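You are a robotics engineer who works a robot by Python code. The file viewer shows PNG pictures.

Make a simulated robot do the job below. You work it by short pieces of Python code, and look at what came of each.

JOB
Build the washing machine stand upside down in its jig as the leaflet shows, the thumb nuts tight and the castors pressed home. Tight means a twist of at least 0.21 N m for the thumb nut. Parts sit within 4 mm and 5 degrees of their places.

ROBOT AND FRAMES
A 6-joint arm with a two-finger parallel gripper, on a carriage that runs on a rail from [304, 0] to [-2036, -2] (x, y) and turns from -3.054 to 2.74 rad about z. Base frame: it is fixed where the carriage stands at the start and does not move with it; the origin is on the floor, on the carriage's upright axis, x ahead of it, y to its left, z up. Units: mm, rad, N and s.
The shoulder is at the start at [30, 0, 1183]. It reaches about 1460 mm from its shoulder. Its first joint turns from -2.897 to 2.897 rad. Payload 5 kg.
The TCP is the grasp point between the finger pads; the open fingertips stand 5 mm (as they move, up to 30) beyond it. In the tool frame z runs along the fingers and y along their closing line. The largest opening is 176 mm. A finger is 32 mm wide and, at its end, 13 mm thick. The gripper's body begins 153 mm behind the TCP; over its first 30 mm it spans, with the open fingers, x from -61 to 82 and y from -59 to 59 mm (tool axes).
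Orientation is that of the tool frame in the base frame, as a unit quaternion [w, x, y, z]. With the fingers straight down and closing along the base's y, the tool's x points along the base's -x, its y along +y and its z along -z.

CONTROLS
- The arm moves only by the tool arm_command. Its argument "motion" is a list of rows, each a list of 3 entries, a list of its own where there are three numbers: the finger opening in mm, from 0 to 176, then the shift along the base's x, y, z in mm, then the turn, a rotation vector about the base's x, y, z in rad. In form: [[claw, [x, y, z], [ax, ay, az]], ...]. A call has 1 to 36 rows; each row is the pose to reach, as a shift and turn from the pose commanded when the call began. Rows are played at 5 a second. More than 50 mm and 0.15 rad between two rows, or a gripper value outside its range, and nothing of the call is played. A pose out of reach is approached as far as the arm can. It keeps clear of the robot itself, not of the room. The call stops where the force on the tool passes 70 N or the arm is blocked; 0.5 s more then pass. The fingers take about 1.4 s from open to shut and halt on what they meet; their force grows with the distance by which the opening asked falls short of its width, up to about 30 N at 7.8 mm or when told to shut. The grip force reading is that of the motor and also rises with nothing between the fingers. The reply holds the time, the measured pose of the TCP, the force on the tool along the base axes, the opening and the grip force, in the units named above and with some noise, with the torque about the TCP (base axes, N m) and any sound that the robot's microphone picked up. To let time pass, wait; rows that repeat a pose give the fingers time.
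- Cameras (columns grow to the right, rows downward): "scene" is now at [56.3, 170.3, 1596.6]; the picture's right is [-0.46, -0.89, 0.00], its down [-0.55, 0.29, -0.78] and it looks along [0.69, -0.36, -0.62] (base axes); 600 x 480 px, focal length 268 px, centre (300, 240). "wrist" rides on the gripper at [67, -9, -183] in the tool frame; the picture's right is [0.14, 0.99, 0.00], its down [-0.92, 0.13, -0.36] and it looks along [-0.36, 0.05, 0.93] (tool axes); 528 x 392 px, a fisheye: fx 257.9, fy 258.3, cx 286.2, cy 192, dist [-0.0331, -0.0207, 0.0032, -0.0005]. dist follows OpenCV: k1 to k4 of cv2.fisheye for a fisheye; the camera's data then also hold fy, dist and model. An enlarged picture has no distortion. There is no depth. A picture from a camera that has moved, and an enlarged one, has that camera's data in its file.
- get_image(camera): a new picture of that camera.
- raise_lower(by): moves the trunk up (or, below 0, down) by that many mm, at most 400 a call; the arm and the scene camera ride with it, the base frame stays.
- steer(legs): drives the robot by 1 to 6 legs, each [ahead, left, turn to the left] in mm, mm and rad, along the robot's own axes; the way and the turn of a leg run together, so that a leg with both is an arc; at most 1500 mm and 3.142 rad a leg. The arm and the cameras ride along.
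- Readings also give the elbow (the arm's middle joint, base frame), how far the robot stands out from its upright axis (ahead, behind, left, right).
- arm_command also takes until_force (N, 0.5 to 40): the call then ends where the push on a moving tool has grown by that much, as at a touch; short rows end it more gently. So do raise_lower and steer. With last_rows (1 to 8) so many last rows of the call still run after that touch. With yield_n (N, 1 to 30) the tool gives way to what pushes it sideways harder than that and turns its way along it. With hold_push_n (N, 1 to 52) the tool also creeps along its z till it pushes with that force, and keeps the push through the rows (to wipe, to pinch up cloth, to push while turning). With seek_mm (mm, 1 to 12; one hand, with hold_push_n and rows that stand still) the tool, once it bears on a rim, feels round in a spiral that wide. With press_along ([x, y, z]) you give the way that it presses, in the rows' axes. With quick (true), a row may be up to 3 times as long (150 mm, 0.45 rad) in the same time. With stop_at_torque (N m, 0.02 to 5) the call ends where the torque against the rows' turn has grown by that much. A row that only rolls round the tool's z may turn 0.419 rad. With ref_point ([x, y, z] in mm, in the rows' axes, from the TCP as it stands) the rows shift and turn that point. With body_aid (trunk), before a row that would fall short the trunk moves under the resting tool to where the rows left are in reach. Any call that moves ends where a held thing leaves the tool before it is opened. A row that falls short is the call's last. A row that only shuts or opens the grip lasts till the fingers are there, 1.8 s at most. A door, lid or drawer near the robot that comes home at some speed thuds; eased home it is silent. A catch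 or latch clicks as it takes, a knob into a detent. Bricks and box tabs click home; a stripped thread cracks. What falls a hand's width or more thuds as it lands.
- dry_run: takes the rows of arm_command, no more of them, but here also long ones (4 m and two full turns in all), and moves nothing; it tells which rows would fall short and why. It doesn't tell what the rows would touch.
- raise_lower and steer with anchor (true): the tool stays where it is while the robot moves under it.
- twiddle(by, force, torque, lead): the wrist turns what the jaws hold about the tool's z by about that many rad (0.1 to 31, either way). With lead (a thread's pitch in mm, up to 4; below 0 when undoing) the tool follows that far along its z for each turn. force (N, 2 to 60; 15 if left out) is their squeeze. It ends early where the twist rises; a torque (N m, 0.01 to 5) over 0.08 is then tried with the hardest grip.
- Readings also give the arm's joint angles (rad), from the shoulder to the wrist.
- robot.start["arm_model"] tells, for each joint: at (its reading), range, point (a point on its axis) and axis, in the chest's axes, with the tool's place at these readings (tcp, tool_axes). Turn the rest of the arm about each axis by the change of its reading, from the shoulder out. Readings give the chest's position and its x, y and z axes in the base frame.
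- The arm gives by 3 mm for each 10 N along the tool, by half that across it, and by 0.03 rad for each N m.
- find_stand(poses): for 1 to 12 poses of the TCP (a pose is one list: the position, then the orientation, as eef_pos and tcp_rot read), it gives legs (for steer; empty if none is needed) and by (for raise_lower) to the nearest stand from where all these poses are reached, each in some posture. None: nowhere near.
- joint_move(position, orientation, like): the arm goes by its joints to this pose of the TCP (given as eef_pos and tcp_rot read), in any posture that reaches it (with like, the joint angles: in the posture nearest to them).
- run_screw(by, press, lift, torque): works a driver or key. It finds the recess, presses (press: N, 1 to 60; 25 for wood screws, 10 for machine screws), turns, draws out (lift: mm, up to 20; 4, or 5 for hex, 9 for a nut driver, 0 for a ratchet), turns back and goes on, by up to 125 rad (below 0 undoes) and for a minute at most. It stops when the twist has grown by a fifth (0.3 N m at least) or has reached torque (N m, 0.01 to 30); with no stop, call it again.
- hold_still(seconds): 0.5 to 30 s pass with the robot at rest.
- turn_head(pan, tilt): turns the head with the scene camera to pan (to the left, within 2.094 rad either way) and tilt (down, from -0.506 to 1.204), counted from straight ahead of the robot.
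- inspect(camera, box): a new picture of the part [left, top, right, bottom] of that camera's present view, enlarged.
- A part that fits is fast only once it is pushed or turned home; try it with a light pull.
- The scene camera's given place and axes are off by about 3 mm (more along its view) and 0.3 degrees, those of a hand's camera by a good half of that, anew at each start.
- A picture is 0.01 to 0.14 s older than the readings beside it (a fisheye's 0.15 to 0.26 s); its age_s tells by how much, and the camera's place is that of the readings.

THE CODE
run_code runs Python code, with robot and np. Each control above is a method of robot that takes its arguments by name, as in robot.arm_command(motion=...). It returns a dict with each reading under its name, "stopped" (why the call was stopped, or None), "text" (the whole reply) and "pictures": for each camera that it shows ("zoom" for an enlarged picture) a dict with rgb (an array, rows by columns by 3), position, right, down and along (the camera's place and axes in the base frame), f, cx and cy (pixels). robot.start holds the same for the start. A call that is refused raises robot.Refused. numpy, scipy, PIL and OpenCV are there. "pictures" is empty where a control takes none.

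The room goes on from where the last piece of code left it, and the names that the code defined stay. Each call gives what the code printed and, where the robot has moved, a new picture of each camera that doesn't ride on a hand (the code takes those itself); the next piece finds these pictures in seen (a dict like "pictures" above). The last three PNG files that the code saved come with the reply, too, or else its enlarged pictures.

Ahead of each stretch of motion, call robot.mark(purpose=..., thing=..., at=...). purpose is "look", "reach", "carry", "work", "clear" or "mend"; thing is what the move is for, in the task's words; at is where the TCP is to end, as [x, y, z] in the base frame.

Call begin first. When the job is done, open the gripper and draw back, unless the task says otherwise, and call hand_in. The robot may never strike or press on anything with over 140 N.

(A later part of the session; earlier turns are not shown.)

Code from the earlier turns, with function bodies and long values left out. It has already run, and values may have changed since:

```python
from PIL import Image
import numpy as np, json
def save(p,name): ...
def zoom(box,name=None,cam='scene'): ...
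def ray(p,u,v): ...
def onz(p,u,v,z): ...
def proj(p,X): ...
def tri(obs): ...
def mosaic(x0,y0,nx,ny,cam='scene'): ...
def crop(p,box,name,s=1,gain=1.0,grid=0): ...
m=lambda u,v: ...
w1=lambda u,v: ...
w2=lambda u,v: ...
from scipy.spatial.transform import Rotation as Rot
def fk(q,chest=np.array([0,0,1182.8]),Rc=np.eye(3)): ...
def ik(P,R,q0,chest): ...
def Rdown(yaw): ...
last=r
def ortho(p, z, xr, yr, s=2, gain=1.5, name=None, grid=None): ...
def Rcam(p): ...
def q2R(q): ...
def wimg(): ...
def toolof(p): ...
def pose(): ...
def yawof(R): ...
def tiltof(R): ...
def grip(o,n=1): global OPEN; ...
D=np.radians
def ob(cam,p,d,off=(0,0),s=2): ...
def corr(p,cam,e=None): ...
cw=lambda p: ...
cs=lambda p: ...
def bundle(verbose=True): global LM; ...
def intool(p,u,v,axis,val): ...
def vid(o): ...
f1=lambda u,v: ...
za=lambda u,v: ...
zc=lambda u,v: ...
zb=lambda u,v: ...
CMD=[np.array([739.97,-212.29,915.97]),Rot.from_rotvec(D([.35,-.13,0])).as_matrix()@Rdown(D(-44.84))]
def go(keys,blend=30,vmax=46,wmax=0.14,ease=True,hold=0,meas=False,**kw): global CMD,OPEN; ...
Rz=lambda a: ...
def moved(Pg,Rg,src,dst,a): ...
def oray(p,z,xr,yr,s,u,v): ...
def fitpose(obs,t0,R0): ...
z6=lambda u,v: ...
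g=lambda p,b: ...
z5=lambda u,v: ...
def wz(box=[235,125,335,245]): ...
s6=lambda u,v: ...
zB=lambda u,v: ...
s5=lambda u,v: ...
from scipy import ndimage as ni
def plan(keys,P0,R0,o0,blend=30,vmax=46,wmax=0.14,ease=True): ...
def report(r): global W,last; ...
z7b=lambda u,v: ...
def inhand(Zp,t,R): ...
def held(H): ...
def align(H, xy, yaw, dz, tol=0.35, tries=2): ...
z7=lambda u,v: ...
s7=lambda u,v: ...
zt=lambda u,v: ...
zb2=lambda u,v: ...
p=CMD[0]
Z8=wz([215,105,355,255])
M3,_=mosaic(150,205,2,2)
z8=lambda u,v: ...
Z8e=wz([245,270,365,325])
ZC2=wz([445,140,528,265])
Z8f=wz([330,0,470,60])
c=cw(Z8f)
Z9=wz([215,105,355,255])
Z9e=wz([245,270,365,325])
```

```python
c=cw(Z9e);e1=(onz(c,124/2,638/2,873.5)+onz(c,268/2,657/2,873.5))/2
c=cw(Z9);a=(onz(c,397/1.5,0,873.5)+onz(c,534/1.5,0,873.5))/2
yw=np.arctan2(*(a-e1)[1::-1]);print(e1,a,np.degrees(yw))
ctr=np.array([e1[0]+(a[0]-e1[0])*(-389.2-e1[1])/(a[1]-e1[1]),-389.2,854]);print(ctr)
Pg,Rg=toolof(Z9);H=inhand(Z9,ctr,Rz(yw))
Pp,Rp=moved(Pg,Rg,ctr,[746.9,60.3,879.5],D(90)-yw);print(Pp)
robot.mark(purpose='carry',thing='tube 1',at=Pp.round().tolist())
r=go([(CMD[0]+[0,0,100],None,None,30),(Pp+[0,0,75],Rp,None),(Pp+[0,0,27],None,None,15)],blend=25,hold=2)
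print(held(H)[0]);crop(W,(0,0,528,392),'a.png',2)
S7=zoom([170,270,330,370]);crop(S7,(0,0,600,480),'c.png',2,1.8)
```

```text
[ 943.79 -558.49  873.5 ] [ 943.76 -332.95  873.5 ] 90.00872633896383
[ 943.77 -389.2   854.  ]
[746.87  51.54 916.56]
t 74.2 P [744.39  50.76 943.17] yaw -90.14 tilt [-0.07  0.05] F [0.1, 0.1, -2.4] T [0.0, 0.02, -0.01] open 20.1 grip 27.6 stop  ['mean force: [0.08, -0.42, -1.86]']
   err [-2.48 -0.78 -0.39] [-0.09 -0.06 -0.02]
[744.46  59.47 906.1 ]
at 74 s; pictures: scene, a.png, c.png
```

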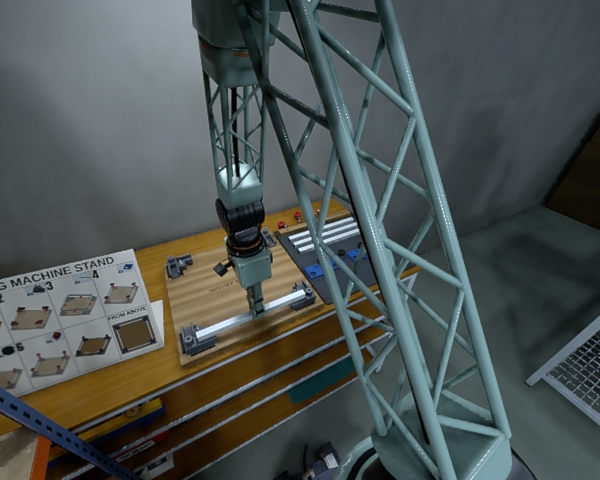

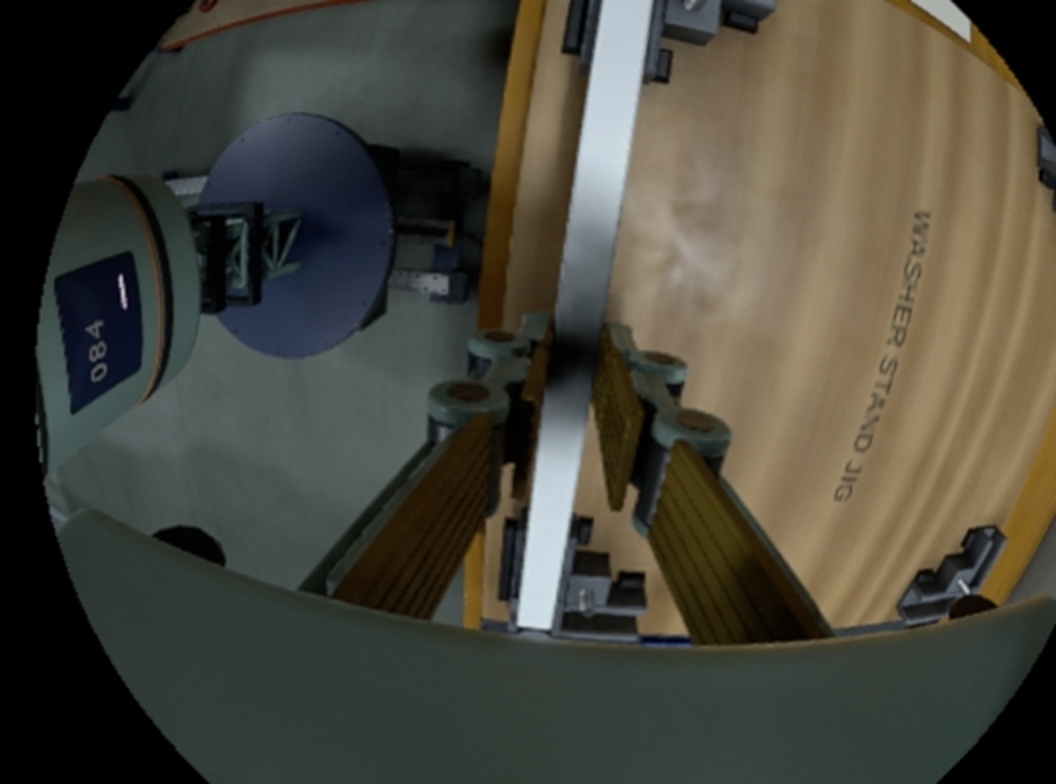

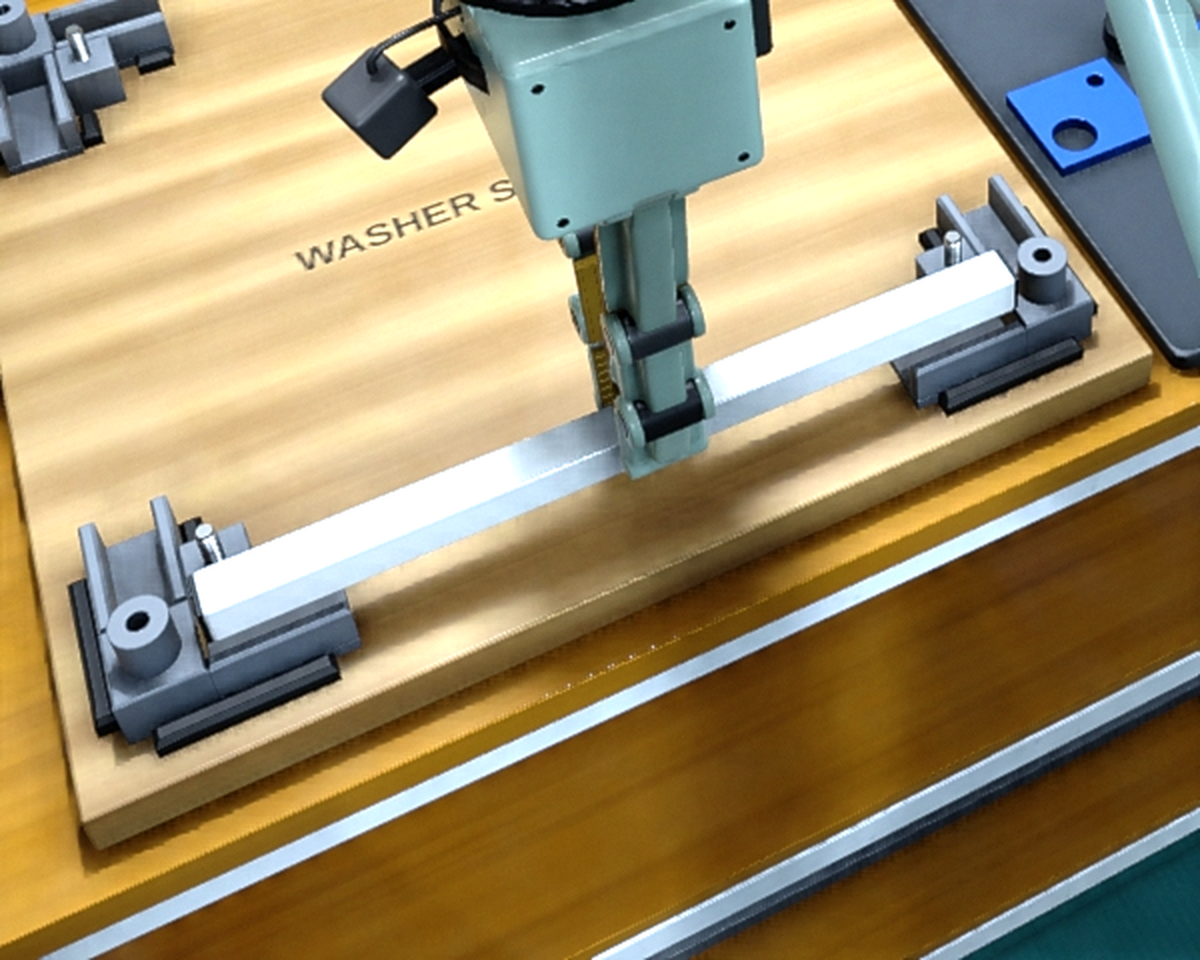

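```python
Za=wz([275,0,365,60]);Zb=wz([240,245,330,325])
def pair(Za,Zb,zt,xa,ya,xb,yb,name,s=7,gain=1.8):
    ims=[np.hstack([ortho(cw(Z),z,xr,yr,s,g,None,10) for Z,xr,yr in ((Za,xa,ya),(Zb,xb,yb))]) for z,g in ((899.3,gain),(zt,1.0))]
    Image.fromarray(np.vstack(ims)).save(name)
pair(Za,Zb,926,(715,790),(160,250),(715,790),(-135,-45),'a.png')
```

```text
at 74 s; pictures: a.png
```

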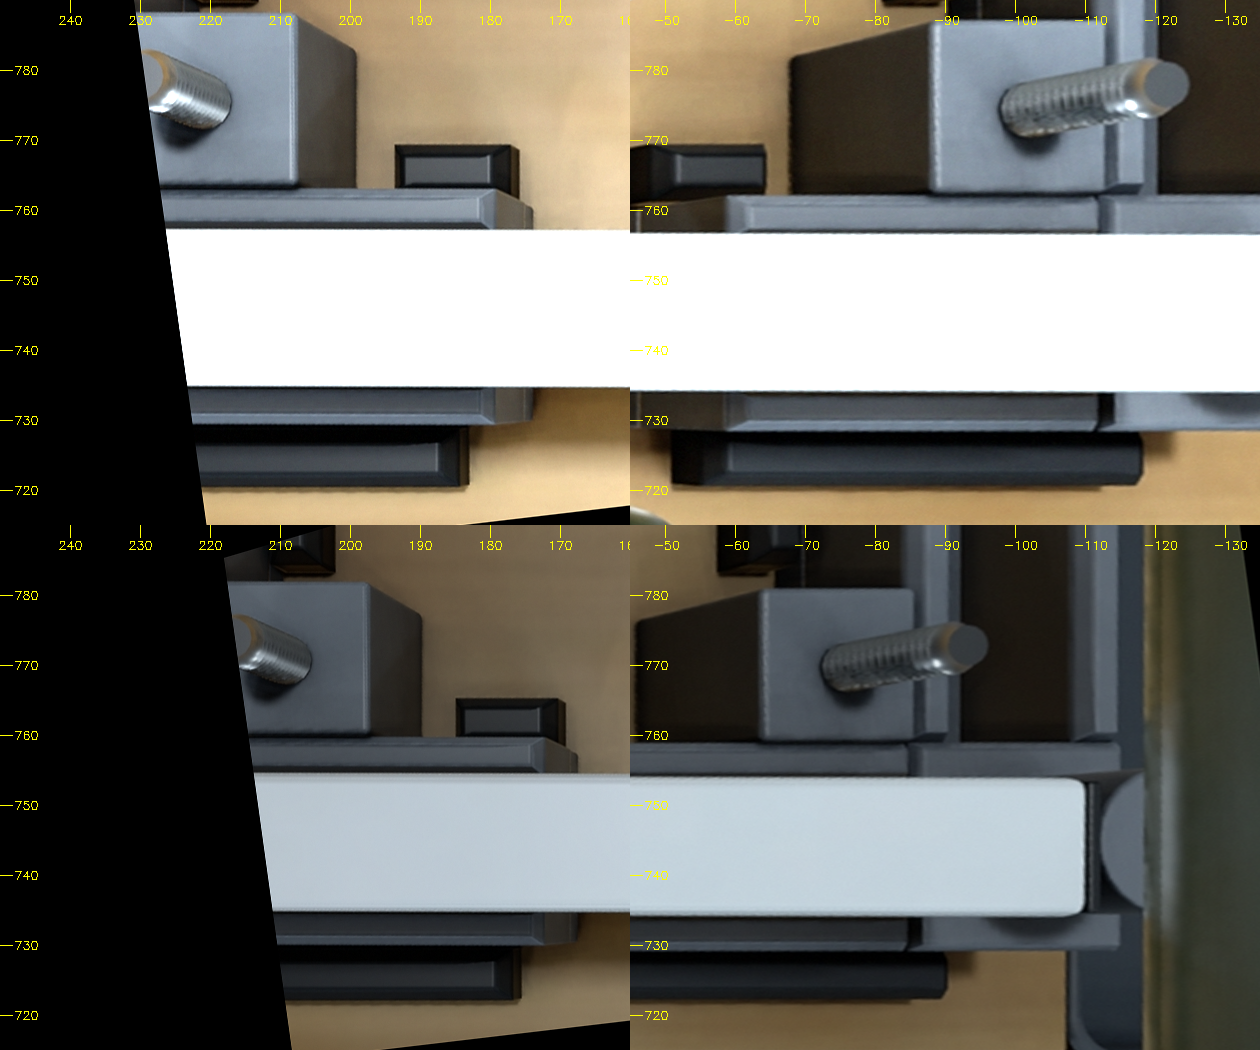

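```python
t,R=held(H);a0=np.arctan2(R[1,0],R[0,0])
align(H,t[:2]+[1.35,0.4],a0-D(.08),-3.5,tol=0.6)
r=go([(CMD[0]+[0,0,-27],None,None)],vmax=4.5,ease=False,until_force=4);print(held(H)[0])
S7=zoom([170,270,330,370]);crop(S7,(0,0,600,480),'c.png',2,1.8)
```

```text
held [744.46  59.47 906.1 ] err [1.35 0.4 ] -0.07999999999999502
t 74.8 P [746.63  51.31 939.99] yaw -90.16 tilt [-0.18  0.15] F [0.4, 0.7, -2.4] T [-0.03, 0.01, 0.04] open 20.1 grip 27.7 stop  []
   err [-1.58 -0.63 -0.08] [-0.19  0.04  0.03]
  held [746.64  59.94 902.89] err [-0.83 -0.08] -0.053900572619277026
t 75.2 P [746.42  53.16 939.23] yaw -90.15 tilt [-0.04  0.1 ] F [-0.7, 0.1, -2.1] T [-0.01, 0.03, -0.04] open 20.1 grip 27.4 stop  []
   err [-0.95  1.29 -0.33] [-0.06 -0.01  0.1 ]
  held [746.47  61.88 902.16] err [-0.66 -2.01]
t 77.2 P [746.79  52.74 917.33] yaw -90.10 tilt [0.05 0.06] F [0.1, 0.3, -2.5] T [0.0, -0.03, 0.01] open 20.1 grip 26.9 stop stopped in row 7: the force on the tool changed by as much as was asked; the commanded pos []
   err [0. 0. 0.] [0. 0. 0.]
[746.85  61.52 880.28]
at 77 s; pictures: scene, c.png
```

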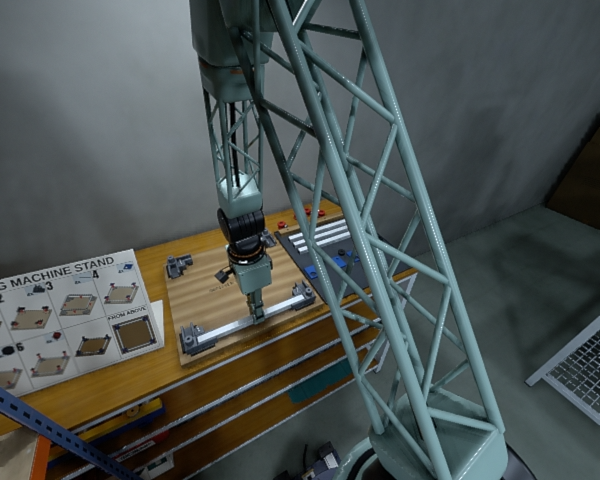

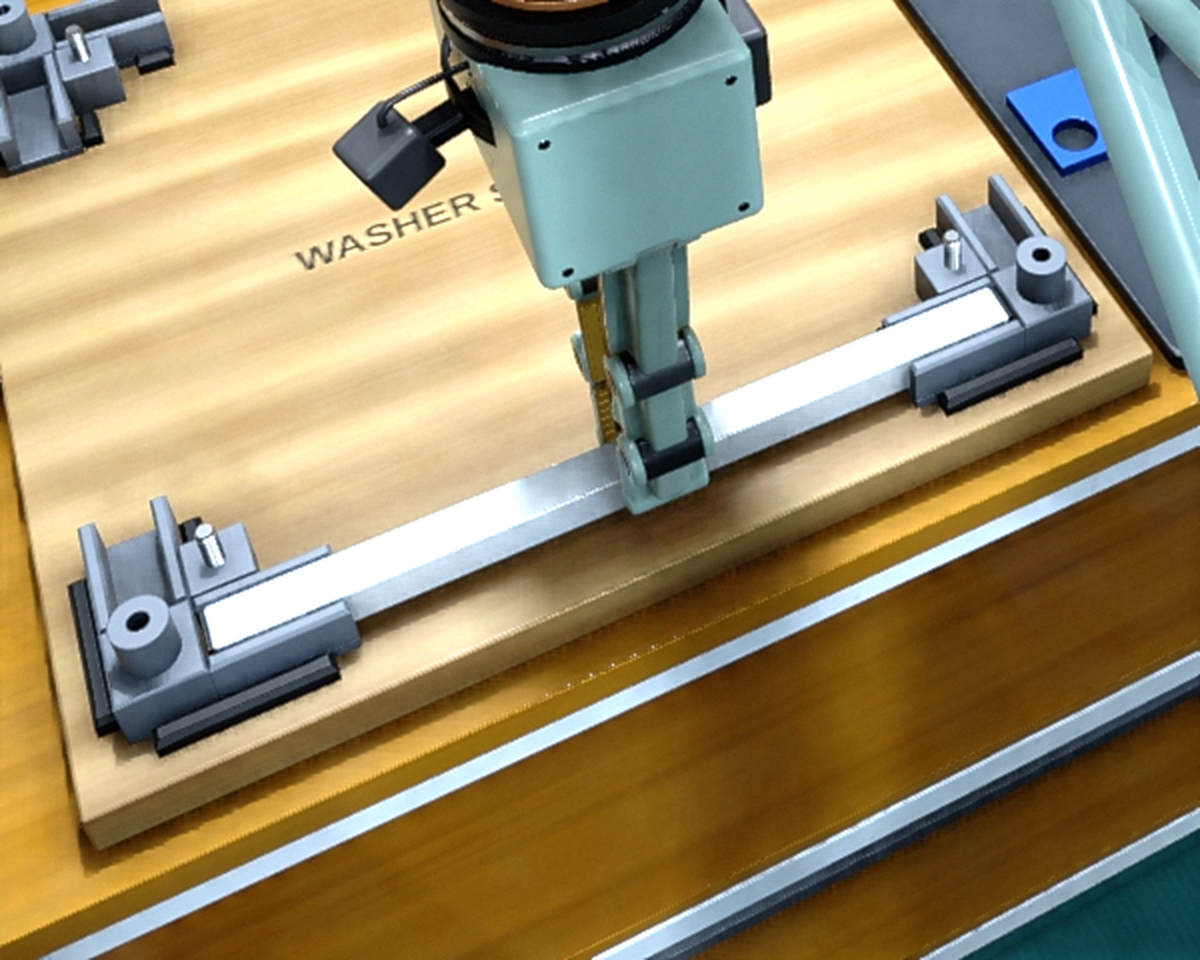

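```python
def picktube(n,x):
    robot.mark(purpose='reach',thing='tube %d'%n,at=[x,-389,891])
    p=CMD[0]
    go([(p+[0,0,65],None,None,30),((x,-389.2,970),D(-90),30),((x,-389.2,891.3),None,None,20)],blend=25)
    grip(10)
    Z9=wz([215,105,355,255]);Z9e=wz([245,270,365,325])
    return Z9,Z9e
def edges(Z,z,x,ys):
    # bright tube edges across x at given y
    out=[]
    for y in ys:
        im=ortho(cw(Z),z,(x-16,x+16),(y-3,y+3),10,1.0).astype(float).mean((1,2));g_=np.gradient(ni.gaussian_filter1d(im,2))
        a=np.argmax(g_[:160]);b=160+np.argmin(g_[160:]);out.append((x+16-(a+b)/20,y,(b-a)/10))
    return np.array(out)
robot.mark(purpose='clear',thing='tube 1',at=[747,53,980])
r=grip(34)
Z9,Z9e=picktube(2,989.3)
ea=edges(Z9,873.5,pose()[0][0],[-335,-350]);eb=edges(Z9e,873.5,pose()[0][0],[-520,-545]);print(ea,eb)
crop(Z9,(0,0,528,528),'b.png',1.2,1.3)
```

```text
t 77.8 P [746.91  52.73 917.34] yaw -90.10 tilt [0.05 0.05] F [-0.2, 0.0, 0.3] T [-0.02, 0.03, 0.02] open 34.1 grip 0.0 stop  ['mean force: [0.1, 0.05, -0.52]']
t 82.0 P [ 988.13 -388.43  891.19] yaw -90.11 tilt [0.06 0.3 ] F [-0.2, 0.0, 0.0] T [-0.04, 0.02, -0.02] open 30.4 grip 0.1 stop  []
   err [-1.17  0.77 -0.11] [ 0.06  0.3  -0.11]
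t 82.7 P [ 988.19 -388.39  891.11] yaw -90.09 tilt [0.04 0.31] F [0.1, 0.3, -0.3] T [-0.01, 0.02, 0.02] open 20.1 grip 26.0 stop  ['mean force: [0.26, 0.17, -0.26]']
[[ 988.09 -335.     19.8 ]
 [ 988.09 -350.     19.8 ]] [[ 988.09 -520.     20.  ]
 [ 988.04 -545.     19.9 ]]
at 83 s; pictures: scene, b.png
```

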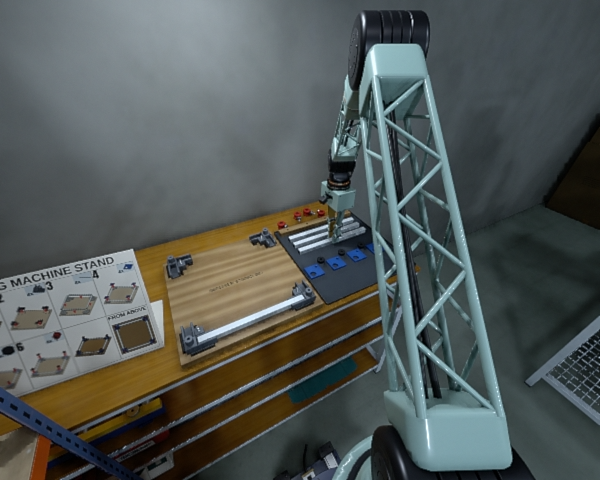

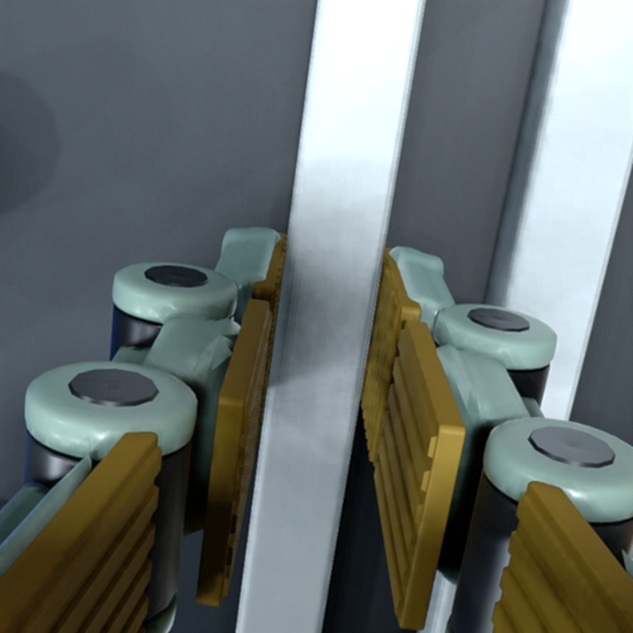

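```python
def carrytube(n,Z9,ea,eb,dst,yaw):
    global H
    yw=np.arctan2(ea[:,1].mean()-eb[:,1].mean(),ea[:,0].mean()-eb[:,0].mean())
    ctr=np.array([np.interp(-389.2,[eb[:,1].mean(),ea[:,1].mean()],[eb[:,0].mean(),ea[:,0].mean()]),-389.2,854])
    Pg,Rg=toolof(Z9);H=inhand(Z9,ctr,Rz(yw))
    Pp,Rp=moved(Pg,Rg,ctr,[*dst,880],yaw-yw)
    robot.mark(purpose='carry',thing='tube %d'%n,at=Pp.round().tolist())
    go([(CMD[0]+[0,0,100],None,None,30),(Pp+[0,0,75],Rp,None),(Pp+[0,0,27],None,None,15)],blend=25,hold=2)
    t,R=held(H);print(t,np.degrees(Rot.from_matrix(R@Rz(-yaw)).as_rotvec()))
    return wz([275,0,365,60]),wz([240,245,330,325]),t
Za,Zb,t=carrytube(2,Z9,ea,eb,(1125.9,60.4),D(90.1))
pair(Za,Zb,t[2]+19.5,(1090,1165),(160,250),(1090,1165),(-135,-45),'a.png')
```

```text
t 86.9 P [1125.13   62.74  943.81] yaw -90.14 tilt [0.05 0.22] F [-0.3, 0.9, -2.1] T [0.01, -0.03, -0.01] open 20.1 grip 26.9 stop  ['mean force: [-0.02, 0.1, -2.43]']
   err [-0.87  1.52 -0.3 ] [ 0.01 -0.1  -0.16]
[1125.09   61.93  906.7 ] [ 0.01 -0.1  -0.16]
at 87 s; pictures: scene, a.png
```

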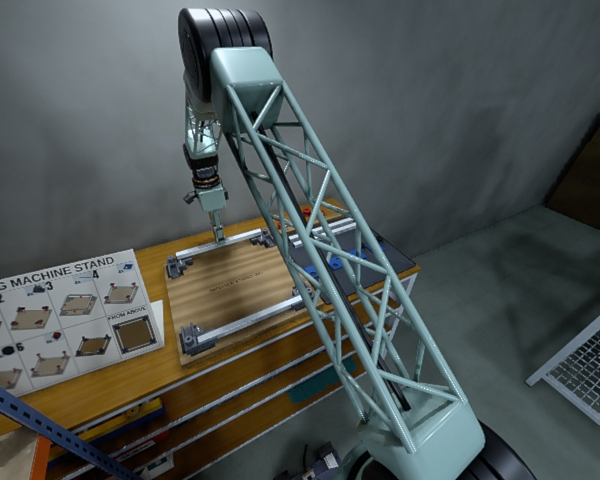

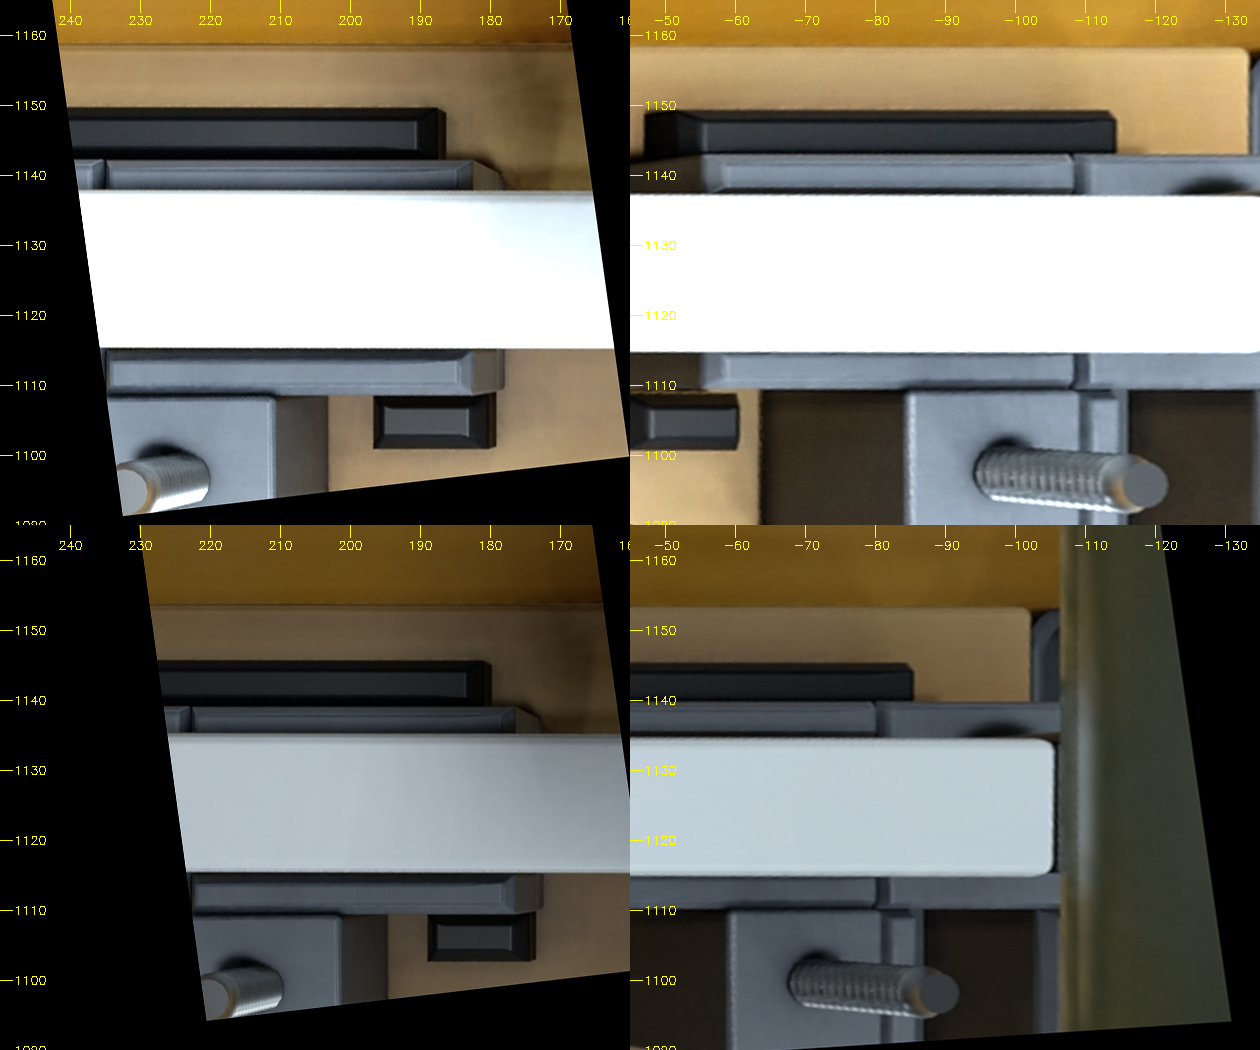

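```python
def laytube(dx,dy,da):
    t,R=held(H);a0=np.arctan2(R[1,0],R[0,0])
    align(H,t[:2]+[dx,dy],a0+D(da),-3,tol=1.0)
    r=go([(CMD[0]+[0,0,-28],None,None)],vmax=4.5,ease=False,until_force=4);print(held(H)[0])
laytube(0.8,-1.4,0.29)
S7=zoom([155,215,295,300]);crop(S7,(0,0,600,480),'c.png',2,1.8)
```

```text
held [1125.09   61.93  906.7 ] err [ 0.8 -1.4] 0.28999999999998194
t 87.5 P [1125.01   60.54  942.57] yaw -90.10 tilt [-0.01  0.3 ] F [0.5, 0.1, -1.6] T [-0.03, -0.06, 0.0] open 20.1 grip 27.0 stop  []
   err [-1.79  0.73  1.46] [-0.05 -0.01 -0.41]
  held [1124.92   59.69  905.46] err [0.97 0.84] 0.2490994505397782
t 89.6 P [1127.1    60.45  918.05] yaw -90.06 tilt [0.02 0.2 ] F [-0.9, 0.2, -1.9] T [0.02, -0.01, 0.03] open 20.1 grip 26.4 stop stopped in row 7: the force on the tool changed by as much as was asked; the commanded pos []
   err [0. 0. 0.] [0. 0. 0.]
[1127.07   59.63  880.94]
at 90 s; pictures: scene, c.png
```

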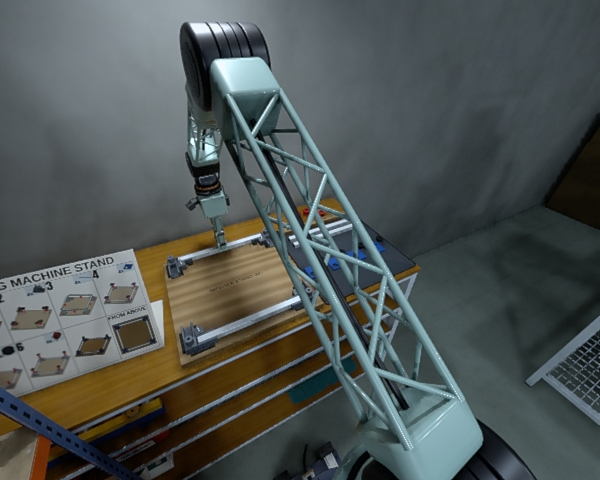

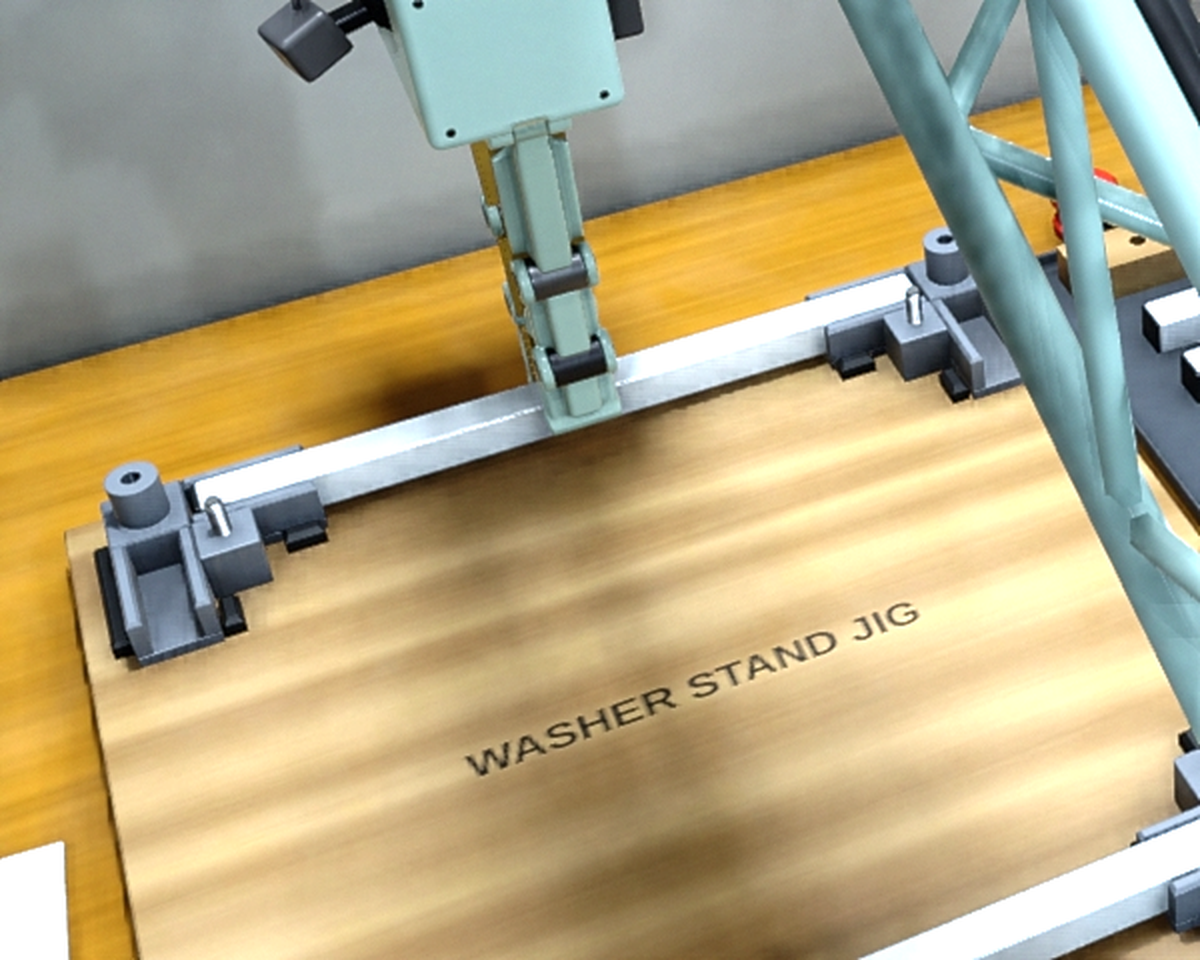

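```python
robot.mark(purpose='clear',thing='tube 2',at=[1127,60,983])
r=grip(34)
Z9,Z9e=picktube(3,1034.3)
x=pose()[0][0];ea=edges(Z9,873.5,x,[-335,-350]);eb=edges(Z9e,873.5,x,[-520,-545]);print(ea,eb)
assert abs(last['opening']-20)<1.5 and np.all(abs(np.r_[ea[:,2],eb[:,2]]-20)<1.5)
Za,Zb,t=carrytube(3,Z9,ea,eb,(936.0,250.7),D(180))
def pairx(Za,Zb,zt,yr,name):
    ims=[np.vstack([ortho(cw(Z),z,xr,yr,7,g,None,10) for Z,xr in ((Zb,(1040,1130)),(Za,(745,835)))]) for z,g in ((898,1.8),(zt,1.0))]
    Image.fromarray(np.hstack(ims)).save(name)
pairx(Za,Zb,t[2]+19.5,(210,290),'a.png')
```

```text
t 90.1 P [1127.12   60.48  918.14] yaw -90.06 tilt [0.03 0.19] F [-0.3, -0.3, 0.2] T [-0.01, 0.01, 0.01] open 34.4 grip 0.0 stop  ['mean force: [-0.01, 0.29, -0.63]']
t 94.1 P [1032.98 -389.48  891.94] yaw -89.82 tilt [0.03 0.17] F [-0.6, 0.8, -0.2] T [-0.01, 0.02, -0.02] open 30.5 grip 0.1 stop  []
   err [-1.32 -0.28  0.64] [0.03 0.17 0.18]
t 94.8 P [1033.06 -389.41  891.75] yaw -89.82 tilt [0.02 0.17] F [0.6, 0.8, -0.7] T [0.09, 0.03, 0.03] open 20.0 grip 29.7 stop  ['mean force: [0.7, 0.1, 0.31]']
[[1033.06 -335.     19.8 ]
 [1033.06 -350.     19.8 ]] [[1033.26 -520.     20.  ]
 [1033.26 -545.     20.  ]]
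t 99.7 P [934.6  250.45 945.11] yaw 0.21 tilt [-0.28 -0.13] F [-0.4, -0.1, -2.2] T [0.0, 0.06, 0.04] open 20.0 grip 29.7 stop  ['mean force: [0.2, 0.16, -1.99]']
   err [-1.61 -0.2   0.36] [-0.11 -0.15  0.1 ]
[934.49 250.42 907.36] [-0.11 -0.15  0.1 ]
at 100 s; pictures: scene, a.png
```

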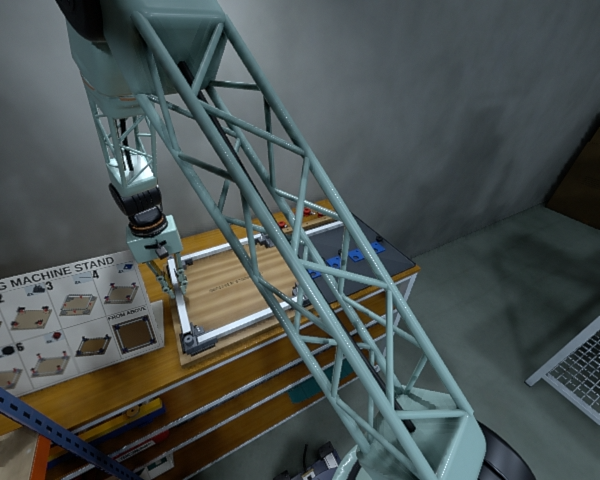

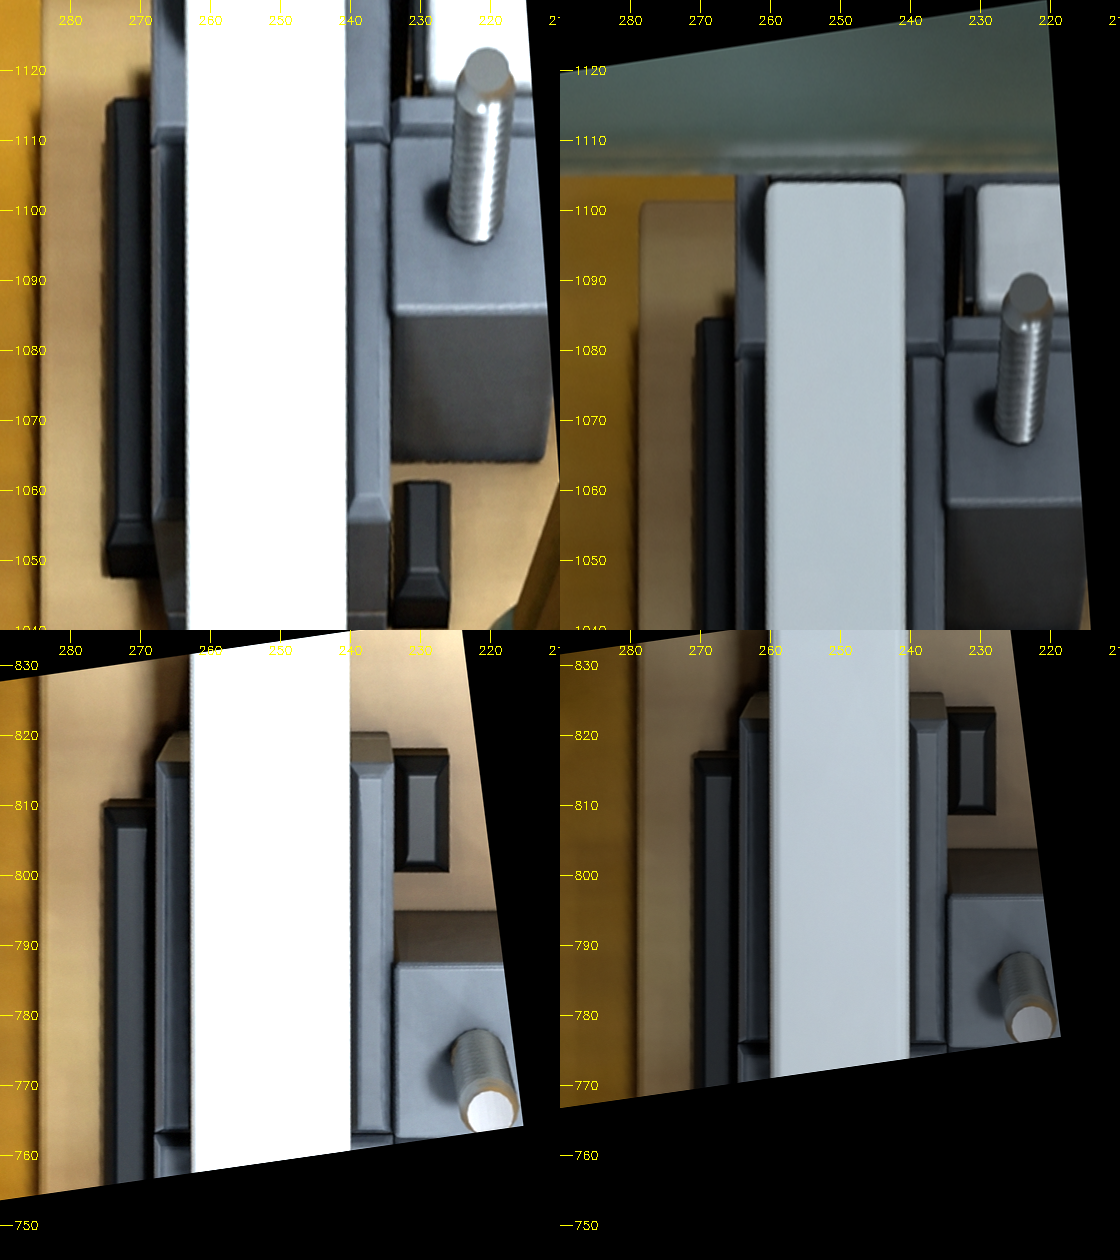

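```python
laytube(2.0,0.7,-0.05)
S7=zoom([140,240,260,365]);crop(S7,(0,0,600,480),'c.png',2,1.8)
```

```text
held [934.49 250.42 907.36] err [2.  0.7] -0.04999999999999689
t 100.2 P [936.77 250.82 942.53] yaw 0.28 tilt [-0.25  0.03] F [0.7, -0.3, -2.2] T [-0.01, 0.06, -0.02] open 20.0 grip 29.5 stop  []
   err [-1.44 -0.53  0.78] [-0.08  0.01  0.21]
  held [936.56 250.81 904.78] err [-0.07  0.31] -0.11291225223811913
t 102.3 P [937.53 251.11 917.19] yaw 0.27 tilt [-0.25 -0.02] F [-0.1, 0.8, 1.1] T [-0.05, 0.06, 0.03] open 20.0 grip 29.1 stop stopped in row 7: the force on the tool changed by as much as was asked; the commanded pos []
   err [0. 0. 0.] [0. 0. 0.]
[937.35 251.11 879.44]
at 102 s; pictures: scene, c.png
```

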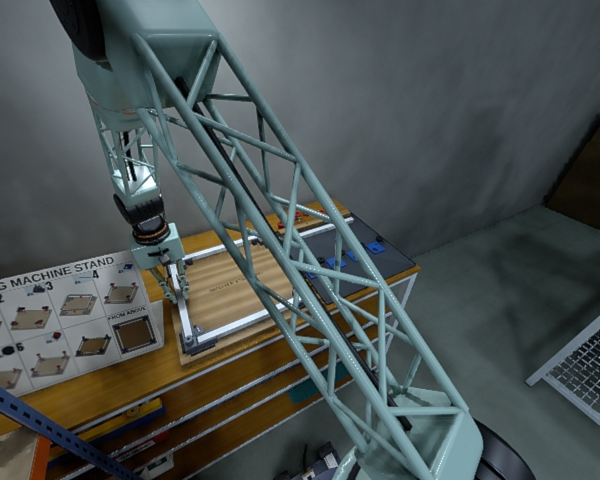

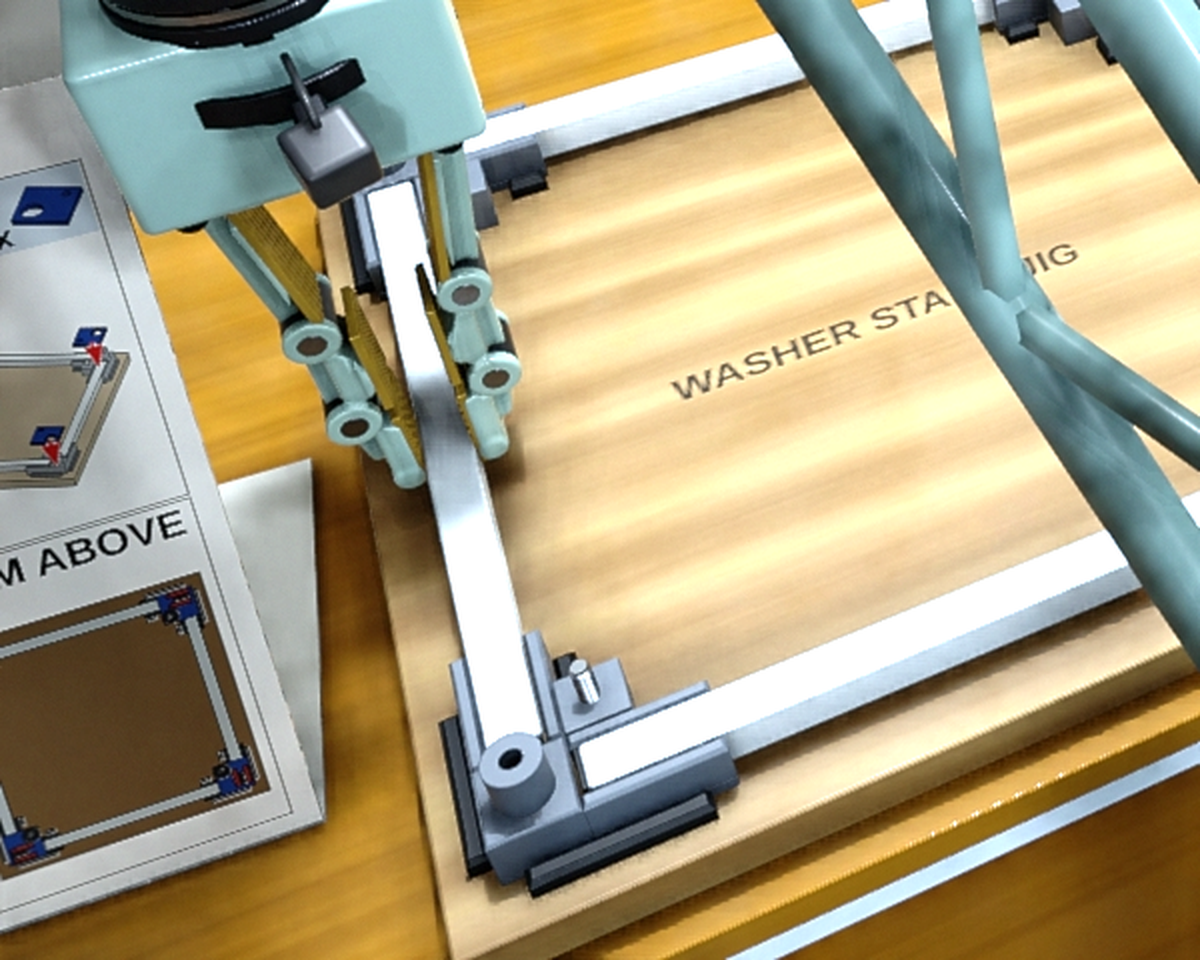

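```python
robot.mark(purpose='clear',thing='tube 3',at=[937,251,982])
r=grip(34)
Z9,Z9e=picktube(4,1079.4)
x=pose()[0][0];ea=edges(Z9,873.5,x,[-335,-350]);eb=edges(Z9e,873.5,x,[-520,-545]);print(ea,eb)
def wzat(X,half=45):
    uv=proj(cw(W),X)[0];b=[uv[0]-half,uv[1]-half,uv[0]+half,uv[1]+half]
    b=[int(max(0,b[0])),int(max(0,b[1])),int(min(528,b[2])),int(min(392,b[3]))]
    return wz(b)
CZ=[wzat(X,45) for X in [(1180,-240,870),(1215,-330,870),(1225,-400,870),(1200,-450,870)]]
Image.fromarray(np.vstack([np.hstack([z['rgb'] for z in CZ[:2]]),np.hstack([z['rgb'] for z in CZ[2:]])])).save('b.png')
assert abs(last['opening']-20)<1.5 and np.all(abs(np.r_[ea[:,2],eb[:,2]]-20)<1.5)
Za,Zb,t=carrytube(4,Z9,ea,eb,(937.0,-129.6),D(180))
pairx(Za,Zb,t[2]+19.5,(-165,-85),'a.png')
```

```text
t 102.9 P [937.46 251.23 917.1 ] yaw 0.28 tilt [-0.25 -0.03] F [-0.3, 0.2, -0.2] T [-0.01, -0.01, -0.02] open 34.2 grip 0.2 stop  ['mean force: [-0.23, -0.25, 0.2]']
t 107.7 P [1078.82 -390.63  890.91] yaw -90.17 tilt [-0.1 -0. ] F [0.3, 0.7, 0.2] T [0.0, -0.03, 0.01] open 30.7 grip 0.0 stop  []
   err [-0.58 -1.43 -0.39] [-0.1  -0.   -0.17]
t 108.5 P [1078.97 -391.75  891.66] yaw -90.08 tilt [-0.14  0.01] F [-1.1, 0.5, 0.0] T [-0.06, 0.03, -0.03] open 19.9 grip 29.0 stop  ['mean force: [-0.64, 0.48, 0.18]']
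[[1079.07 -335.     19.8 ]
 [1079.02 -350.     19.7 ]] [[1079.02 -520.     20.1 ]
 [1079.07 -545.     20.  ]]
t 113.0 P [ 939.86 -130.23  944.6 ] yaw -0.17 tilt [-0.13 -0.35] F [0.2, -0.1, -1.8] T [0.0, 0.0, 0.01] open 19.9 grip 28.6 stop  ['mean force: [-0.25, -0.64, -2.07]']
   err [ 0.31 -0.55 -0.06] [-0.12 -0.22 -0.09]
[ 937.46 -130.23  906.93] [-0.12 -0.22 -0.09]
at 113 s; pictures: scene, b.png, a.png
```

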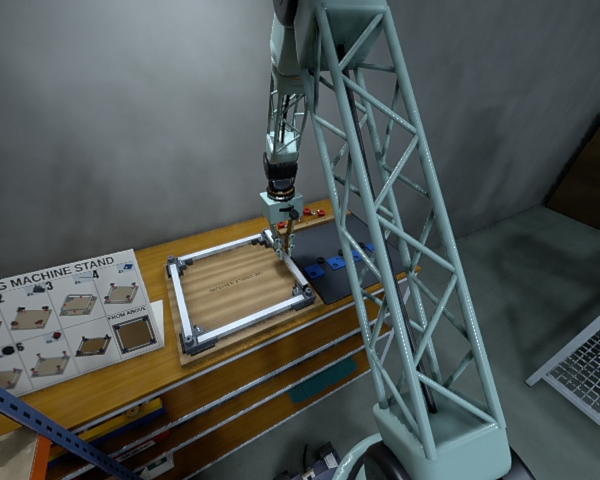

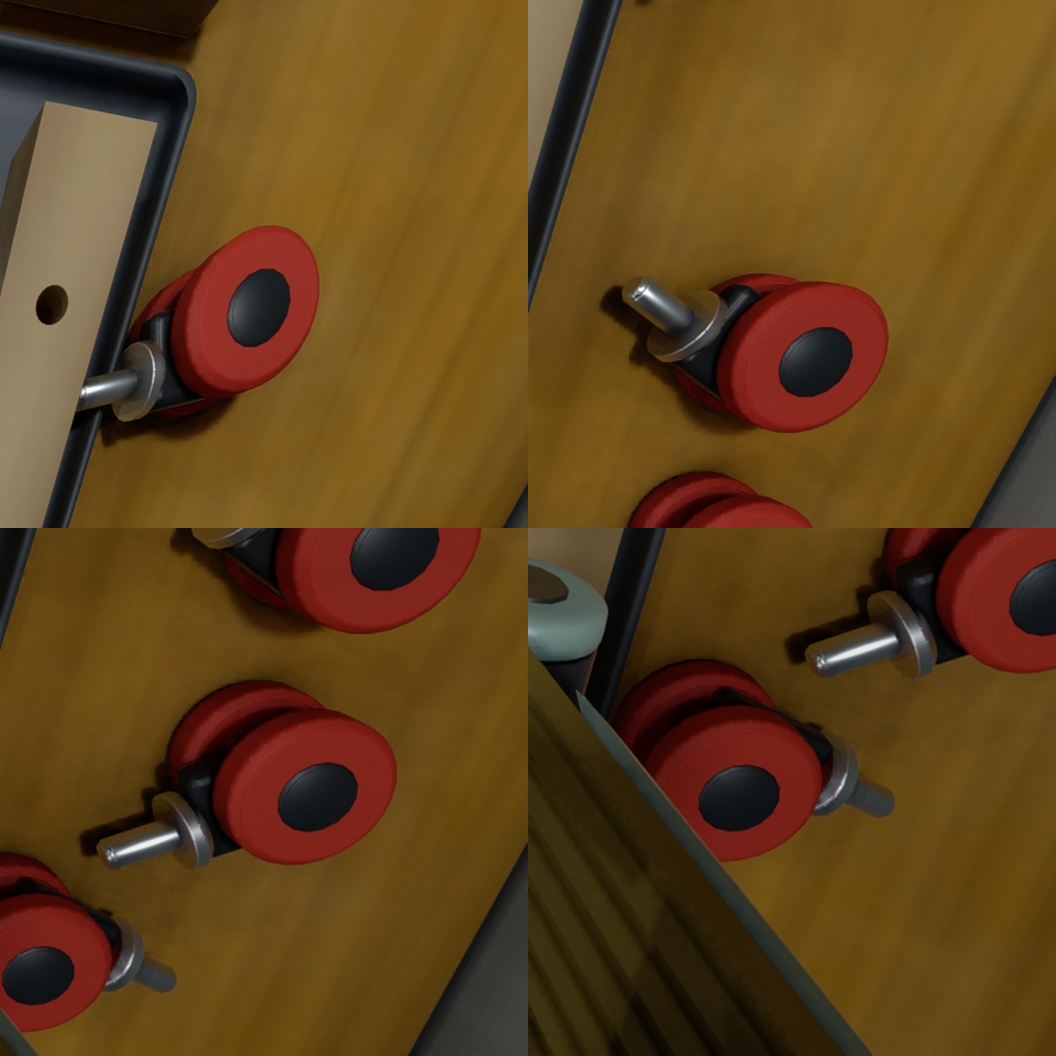

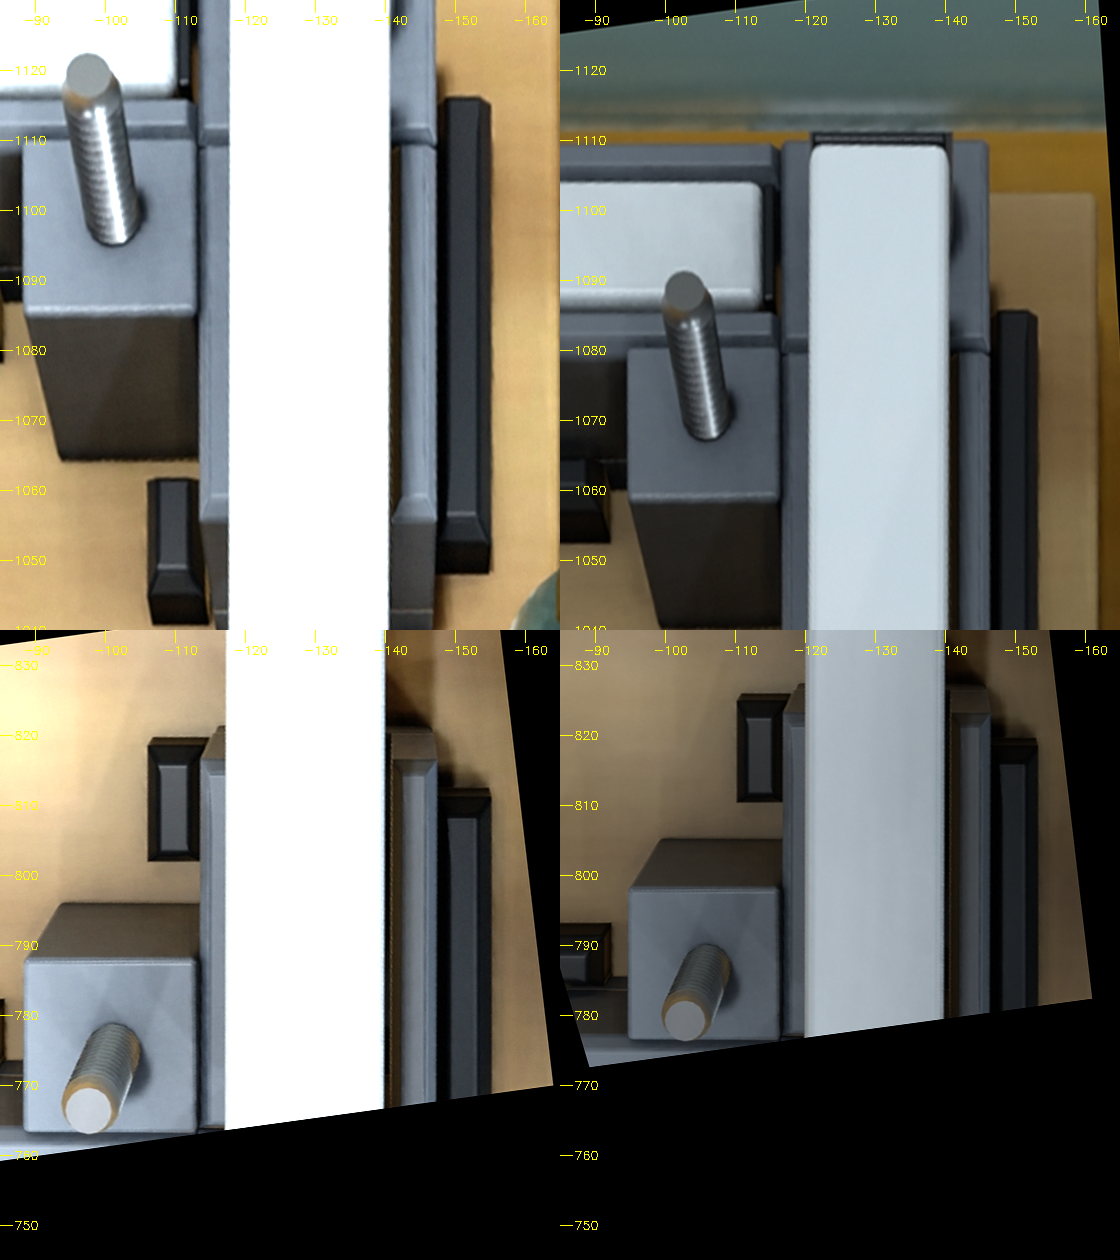

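```python
laytube(-2.6,-0.1,0.15)
S7=zoom([230,215,340,325]);crop(S7,(0,0,600,480),'c.png',2,1.8)
Zb=wz([240,245,330,325]);crop(Zb,(0,0,528,528),'a.png',1.3,1.3)
```

```text
held [ 937.46 -130.23  906.93] err [-2.6 -0.1] 0.14999999999999067
t 113.5 P [ 937.82 -130.12  941.52] yaw -0.16 tilt [ 0.02 -0.44] F [-0.5, 0.0, -2.1] T [-0.02, -0.05, -0.01] open 19.9 grip 28.8 stop  []
   err [ 0.88 -0.36 -0.13] [ 0.03 -0.3  -0.23]
  held [ 935.48 -130.03  903.85] err [-0.62 -0.3 ] 0.13540615678622572
t 115.7 P [ 936.21 -129.65  915.63] yaw -0.07 tilt [-0.05 -0.03] F [-0.4, -0.2, -2.5] T [-0.02, -0.2, -0.01] open 19.9 grip 28.8 stop stopped in row 7: the force on the tool changed by as much as was asked; the commanded pos []
   err [0. 0. 0.] [0. 0. 0.]
[ 933.6  -129.61  877.97]
at 116 s; pictures: scene, c.png, a.png
```

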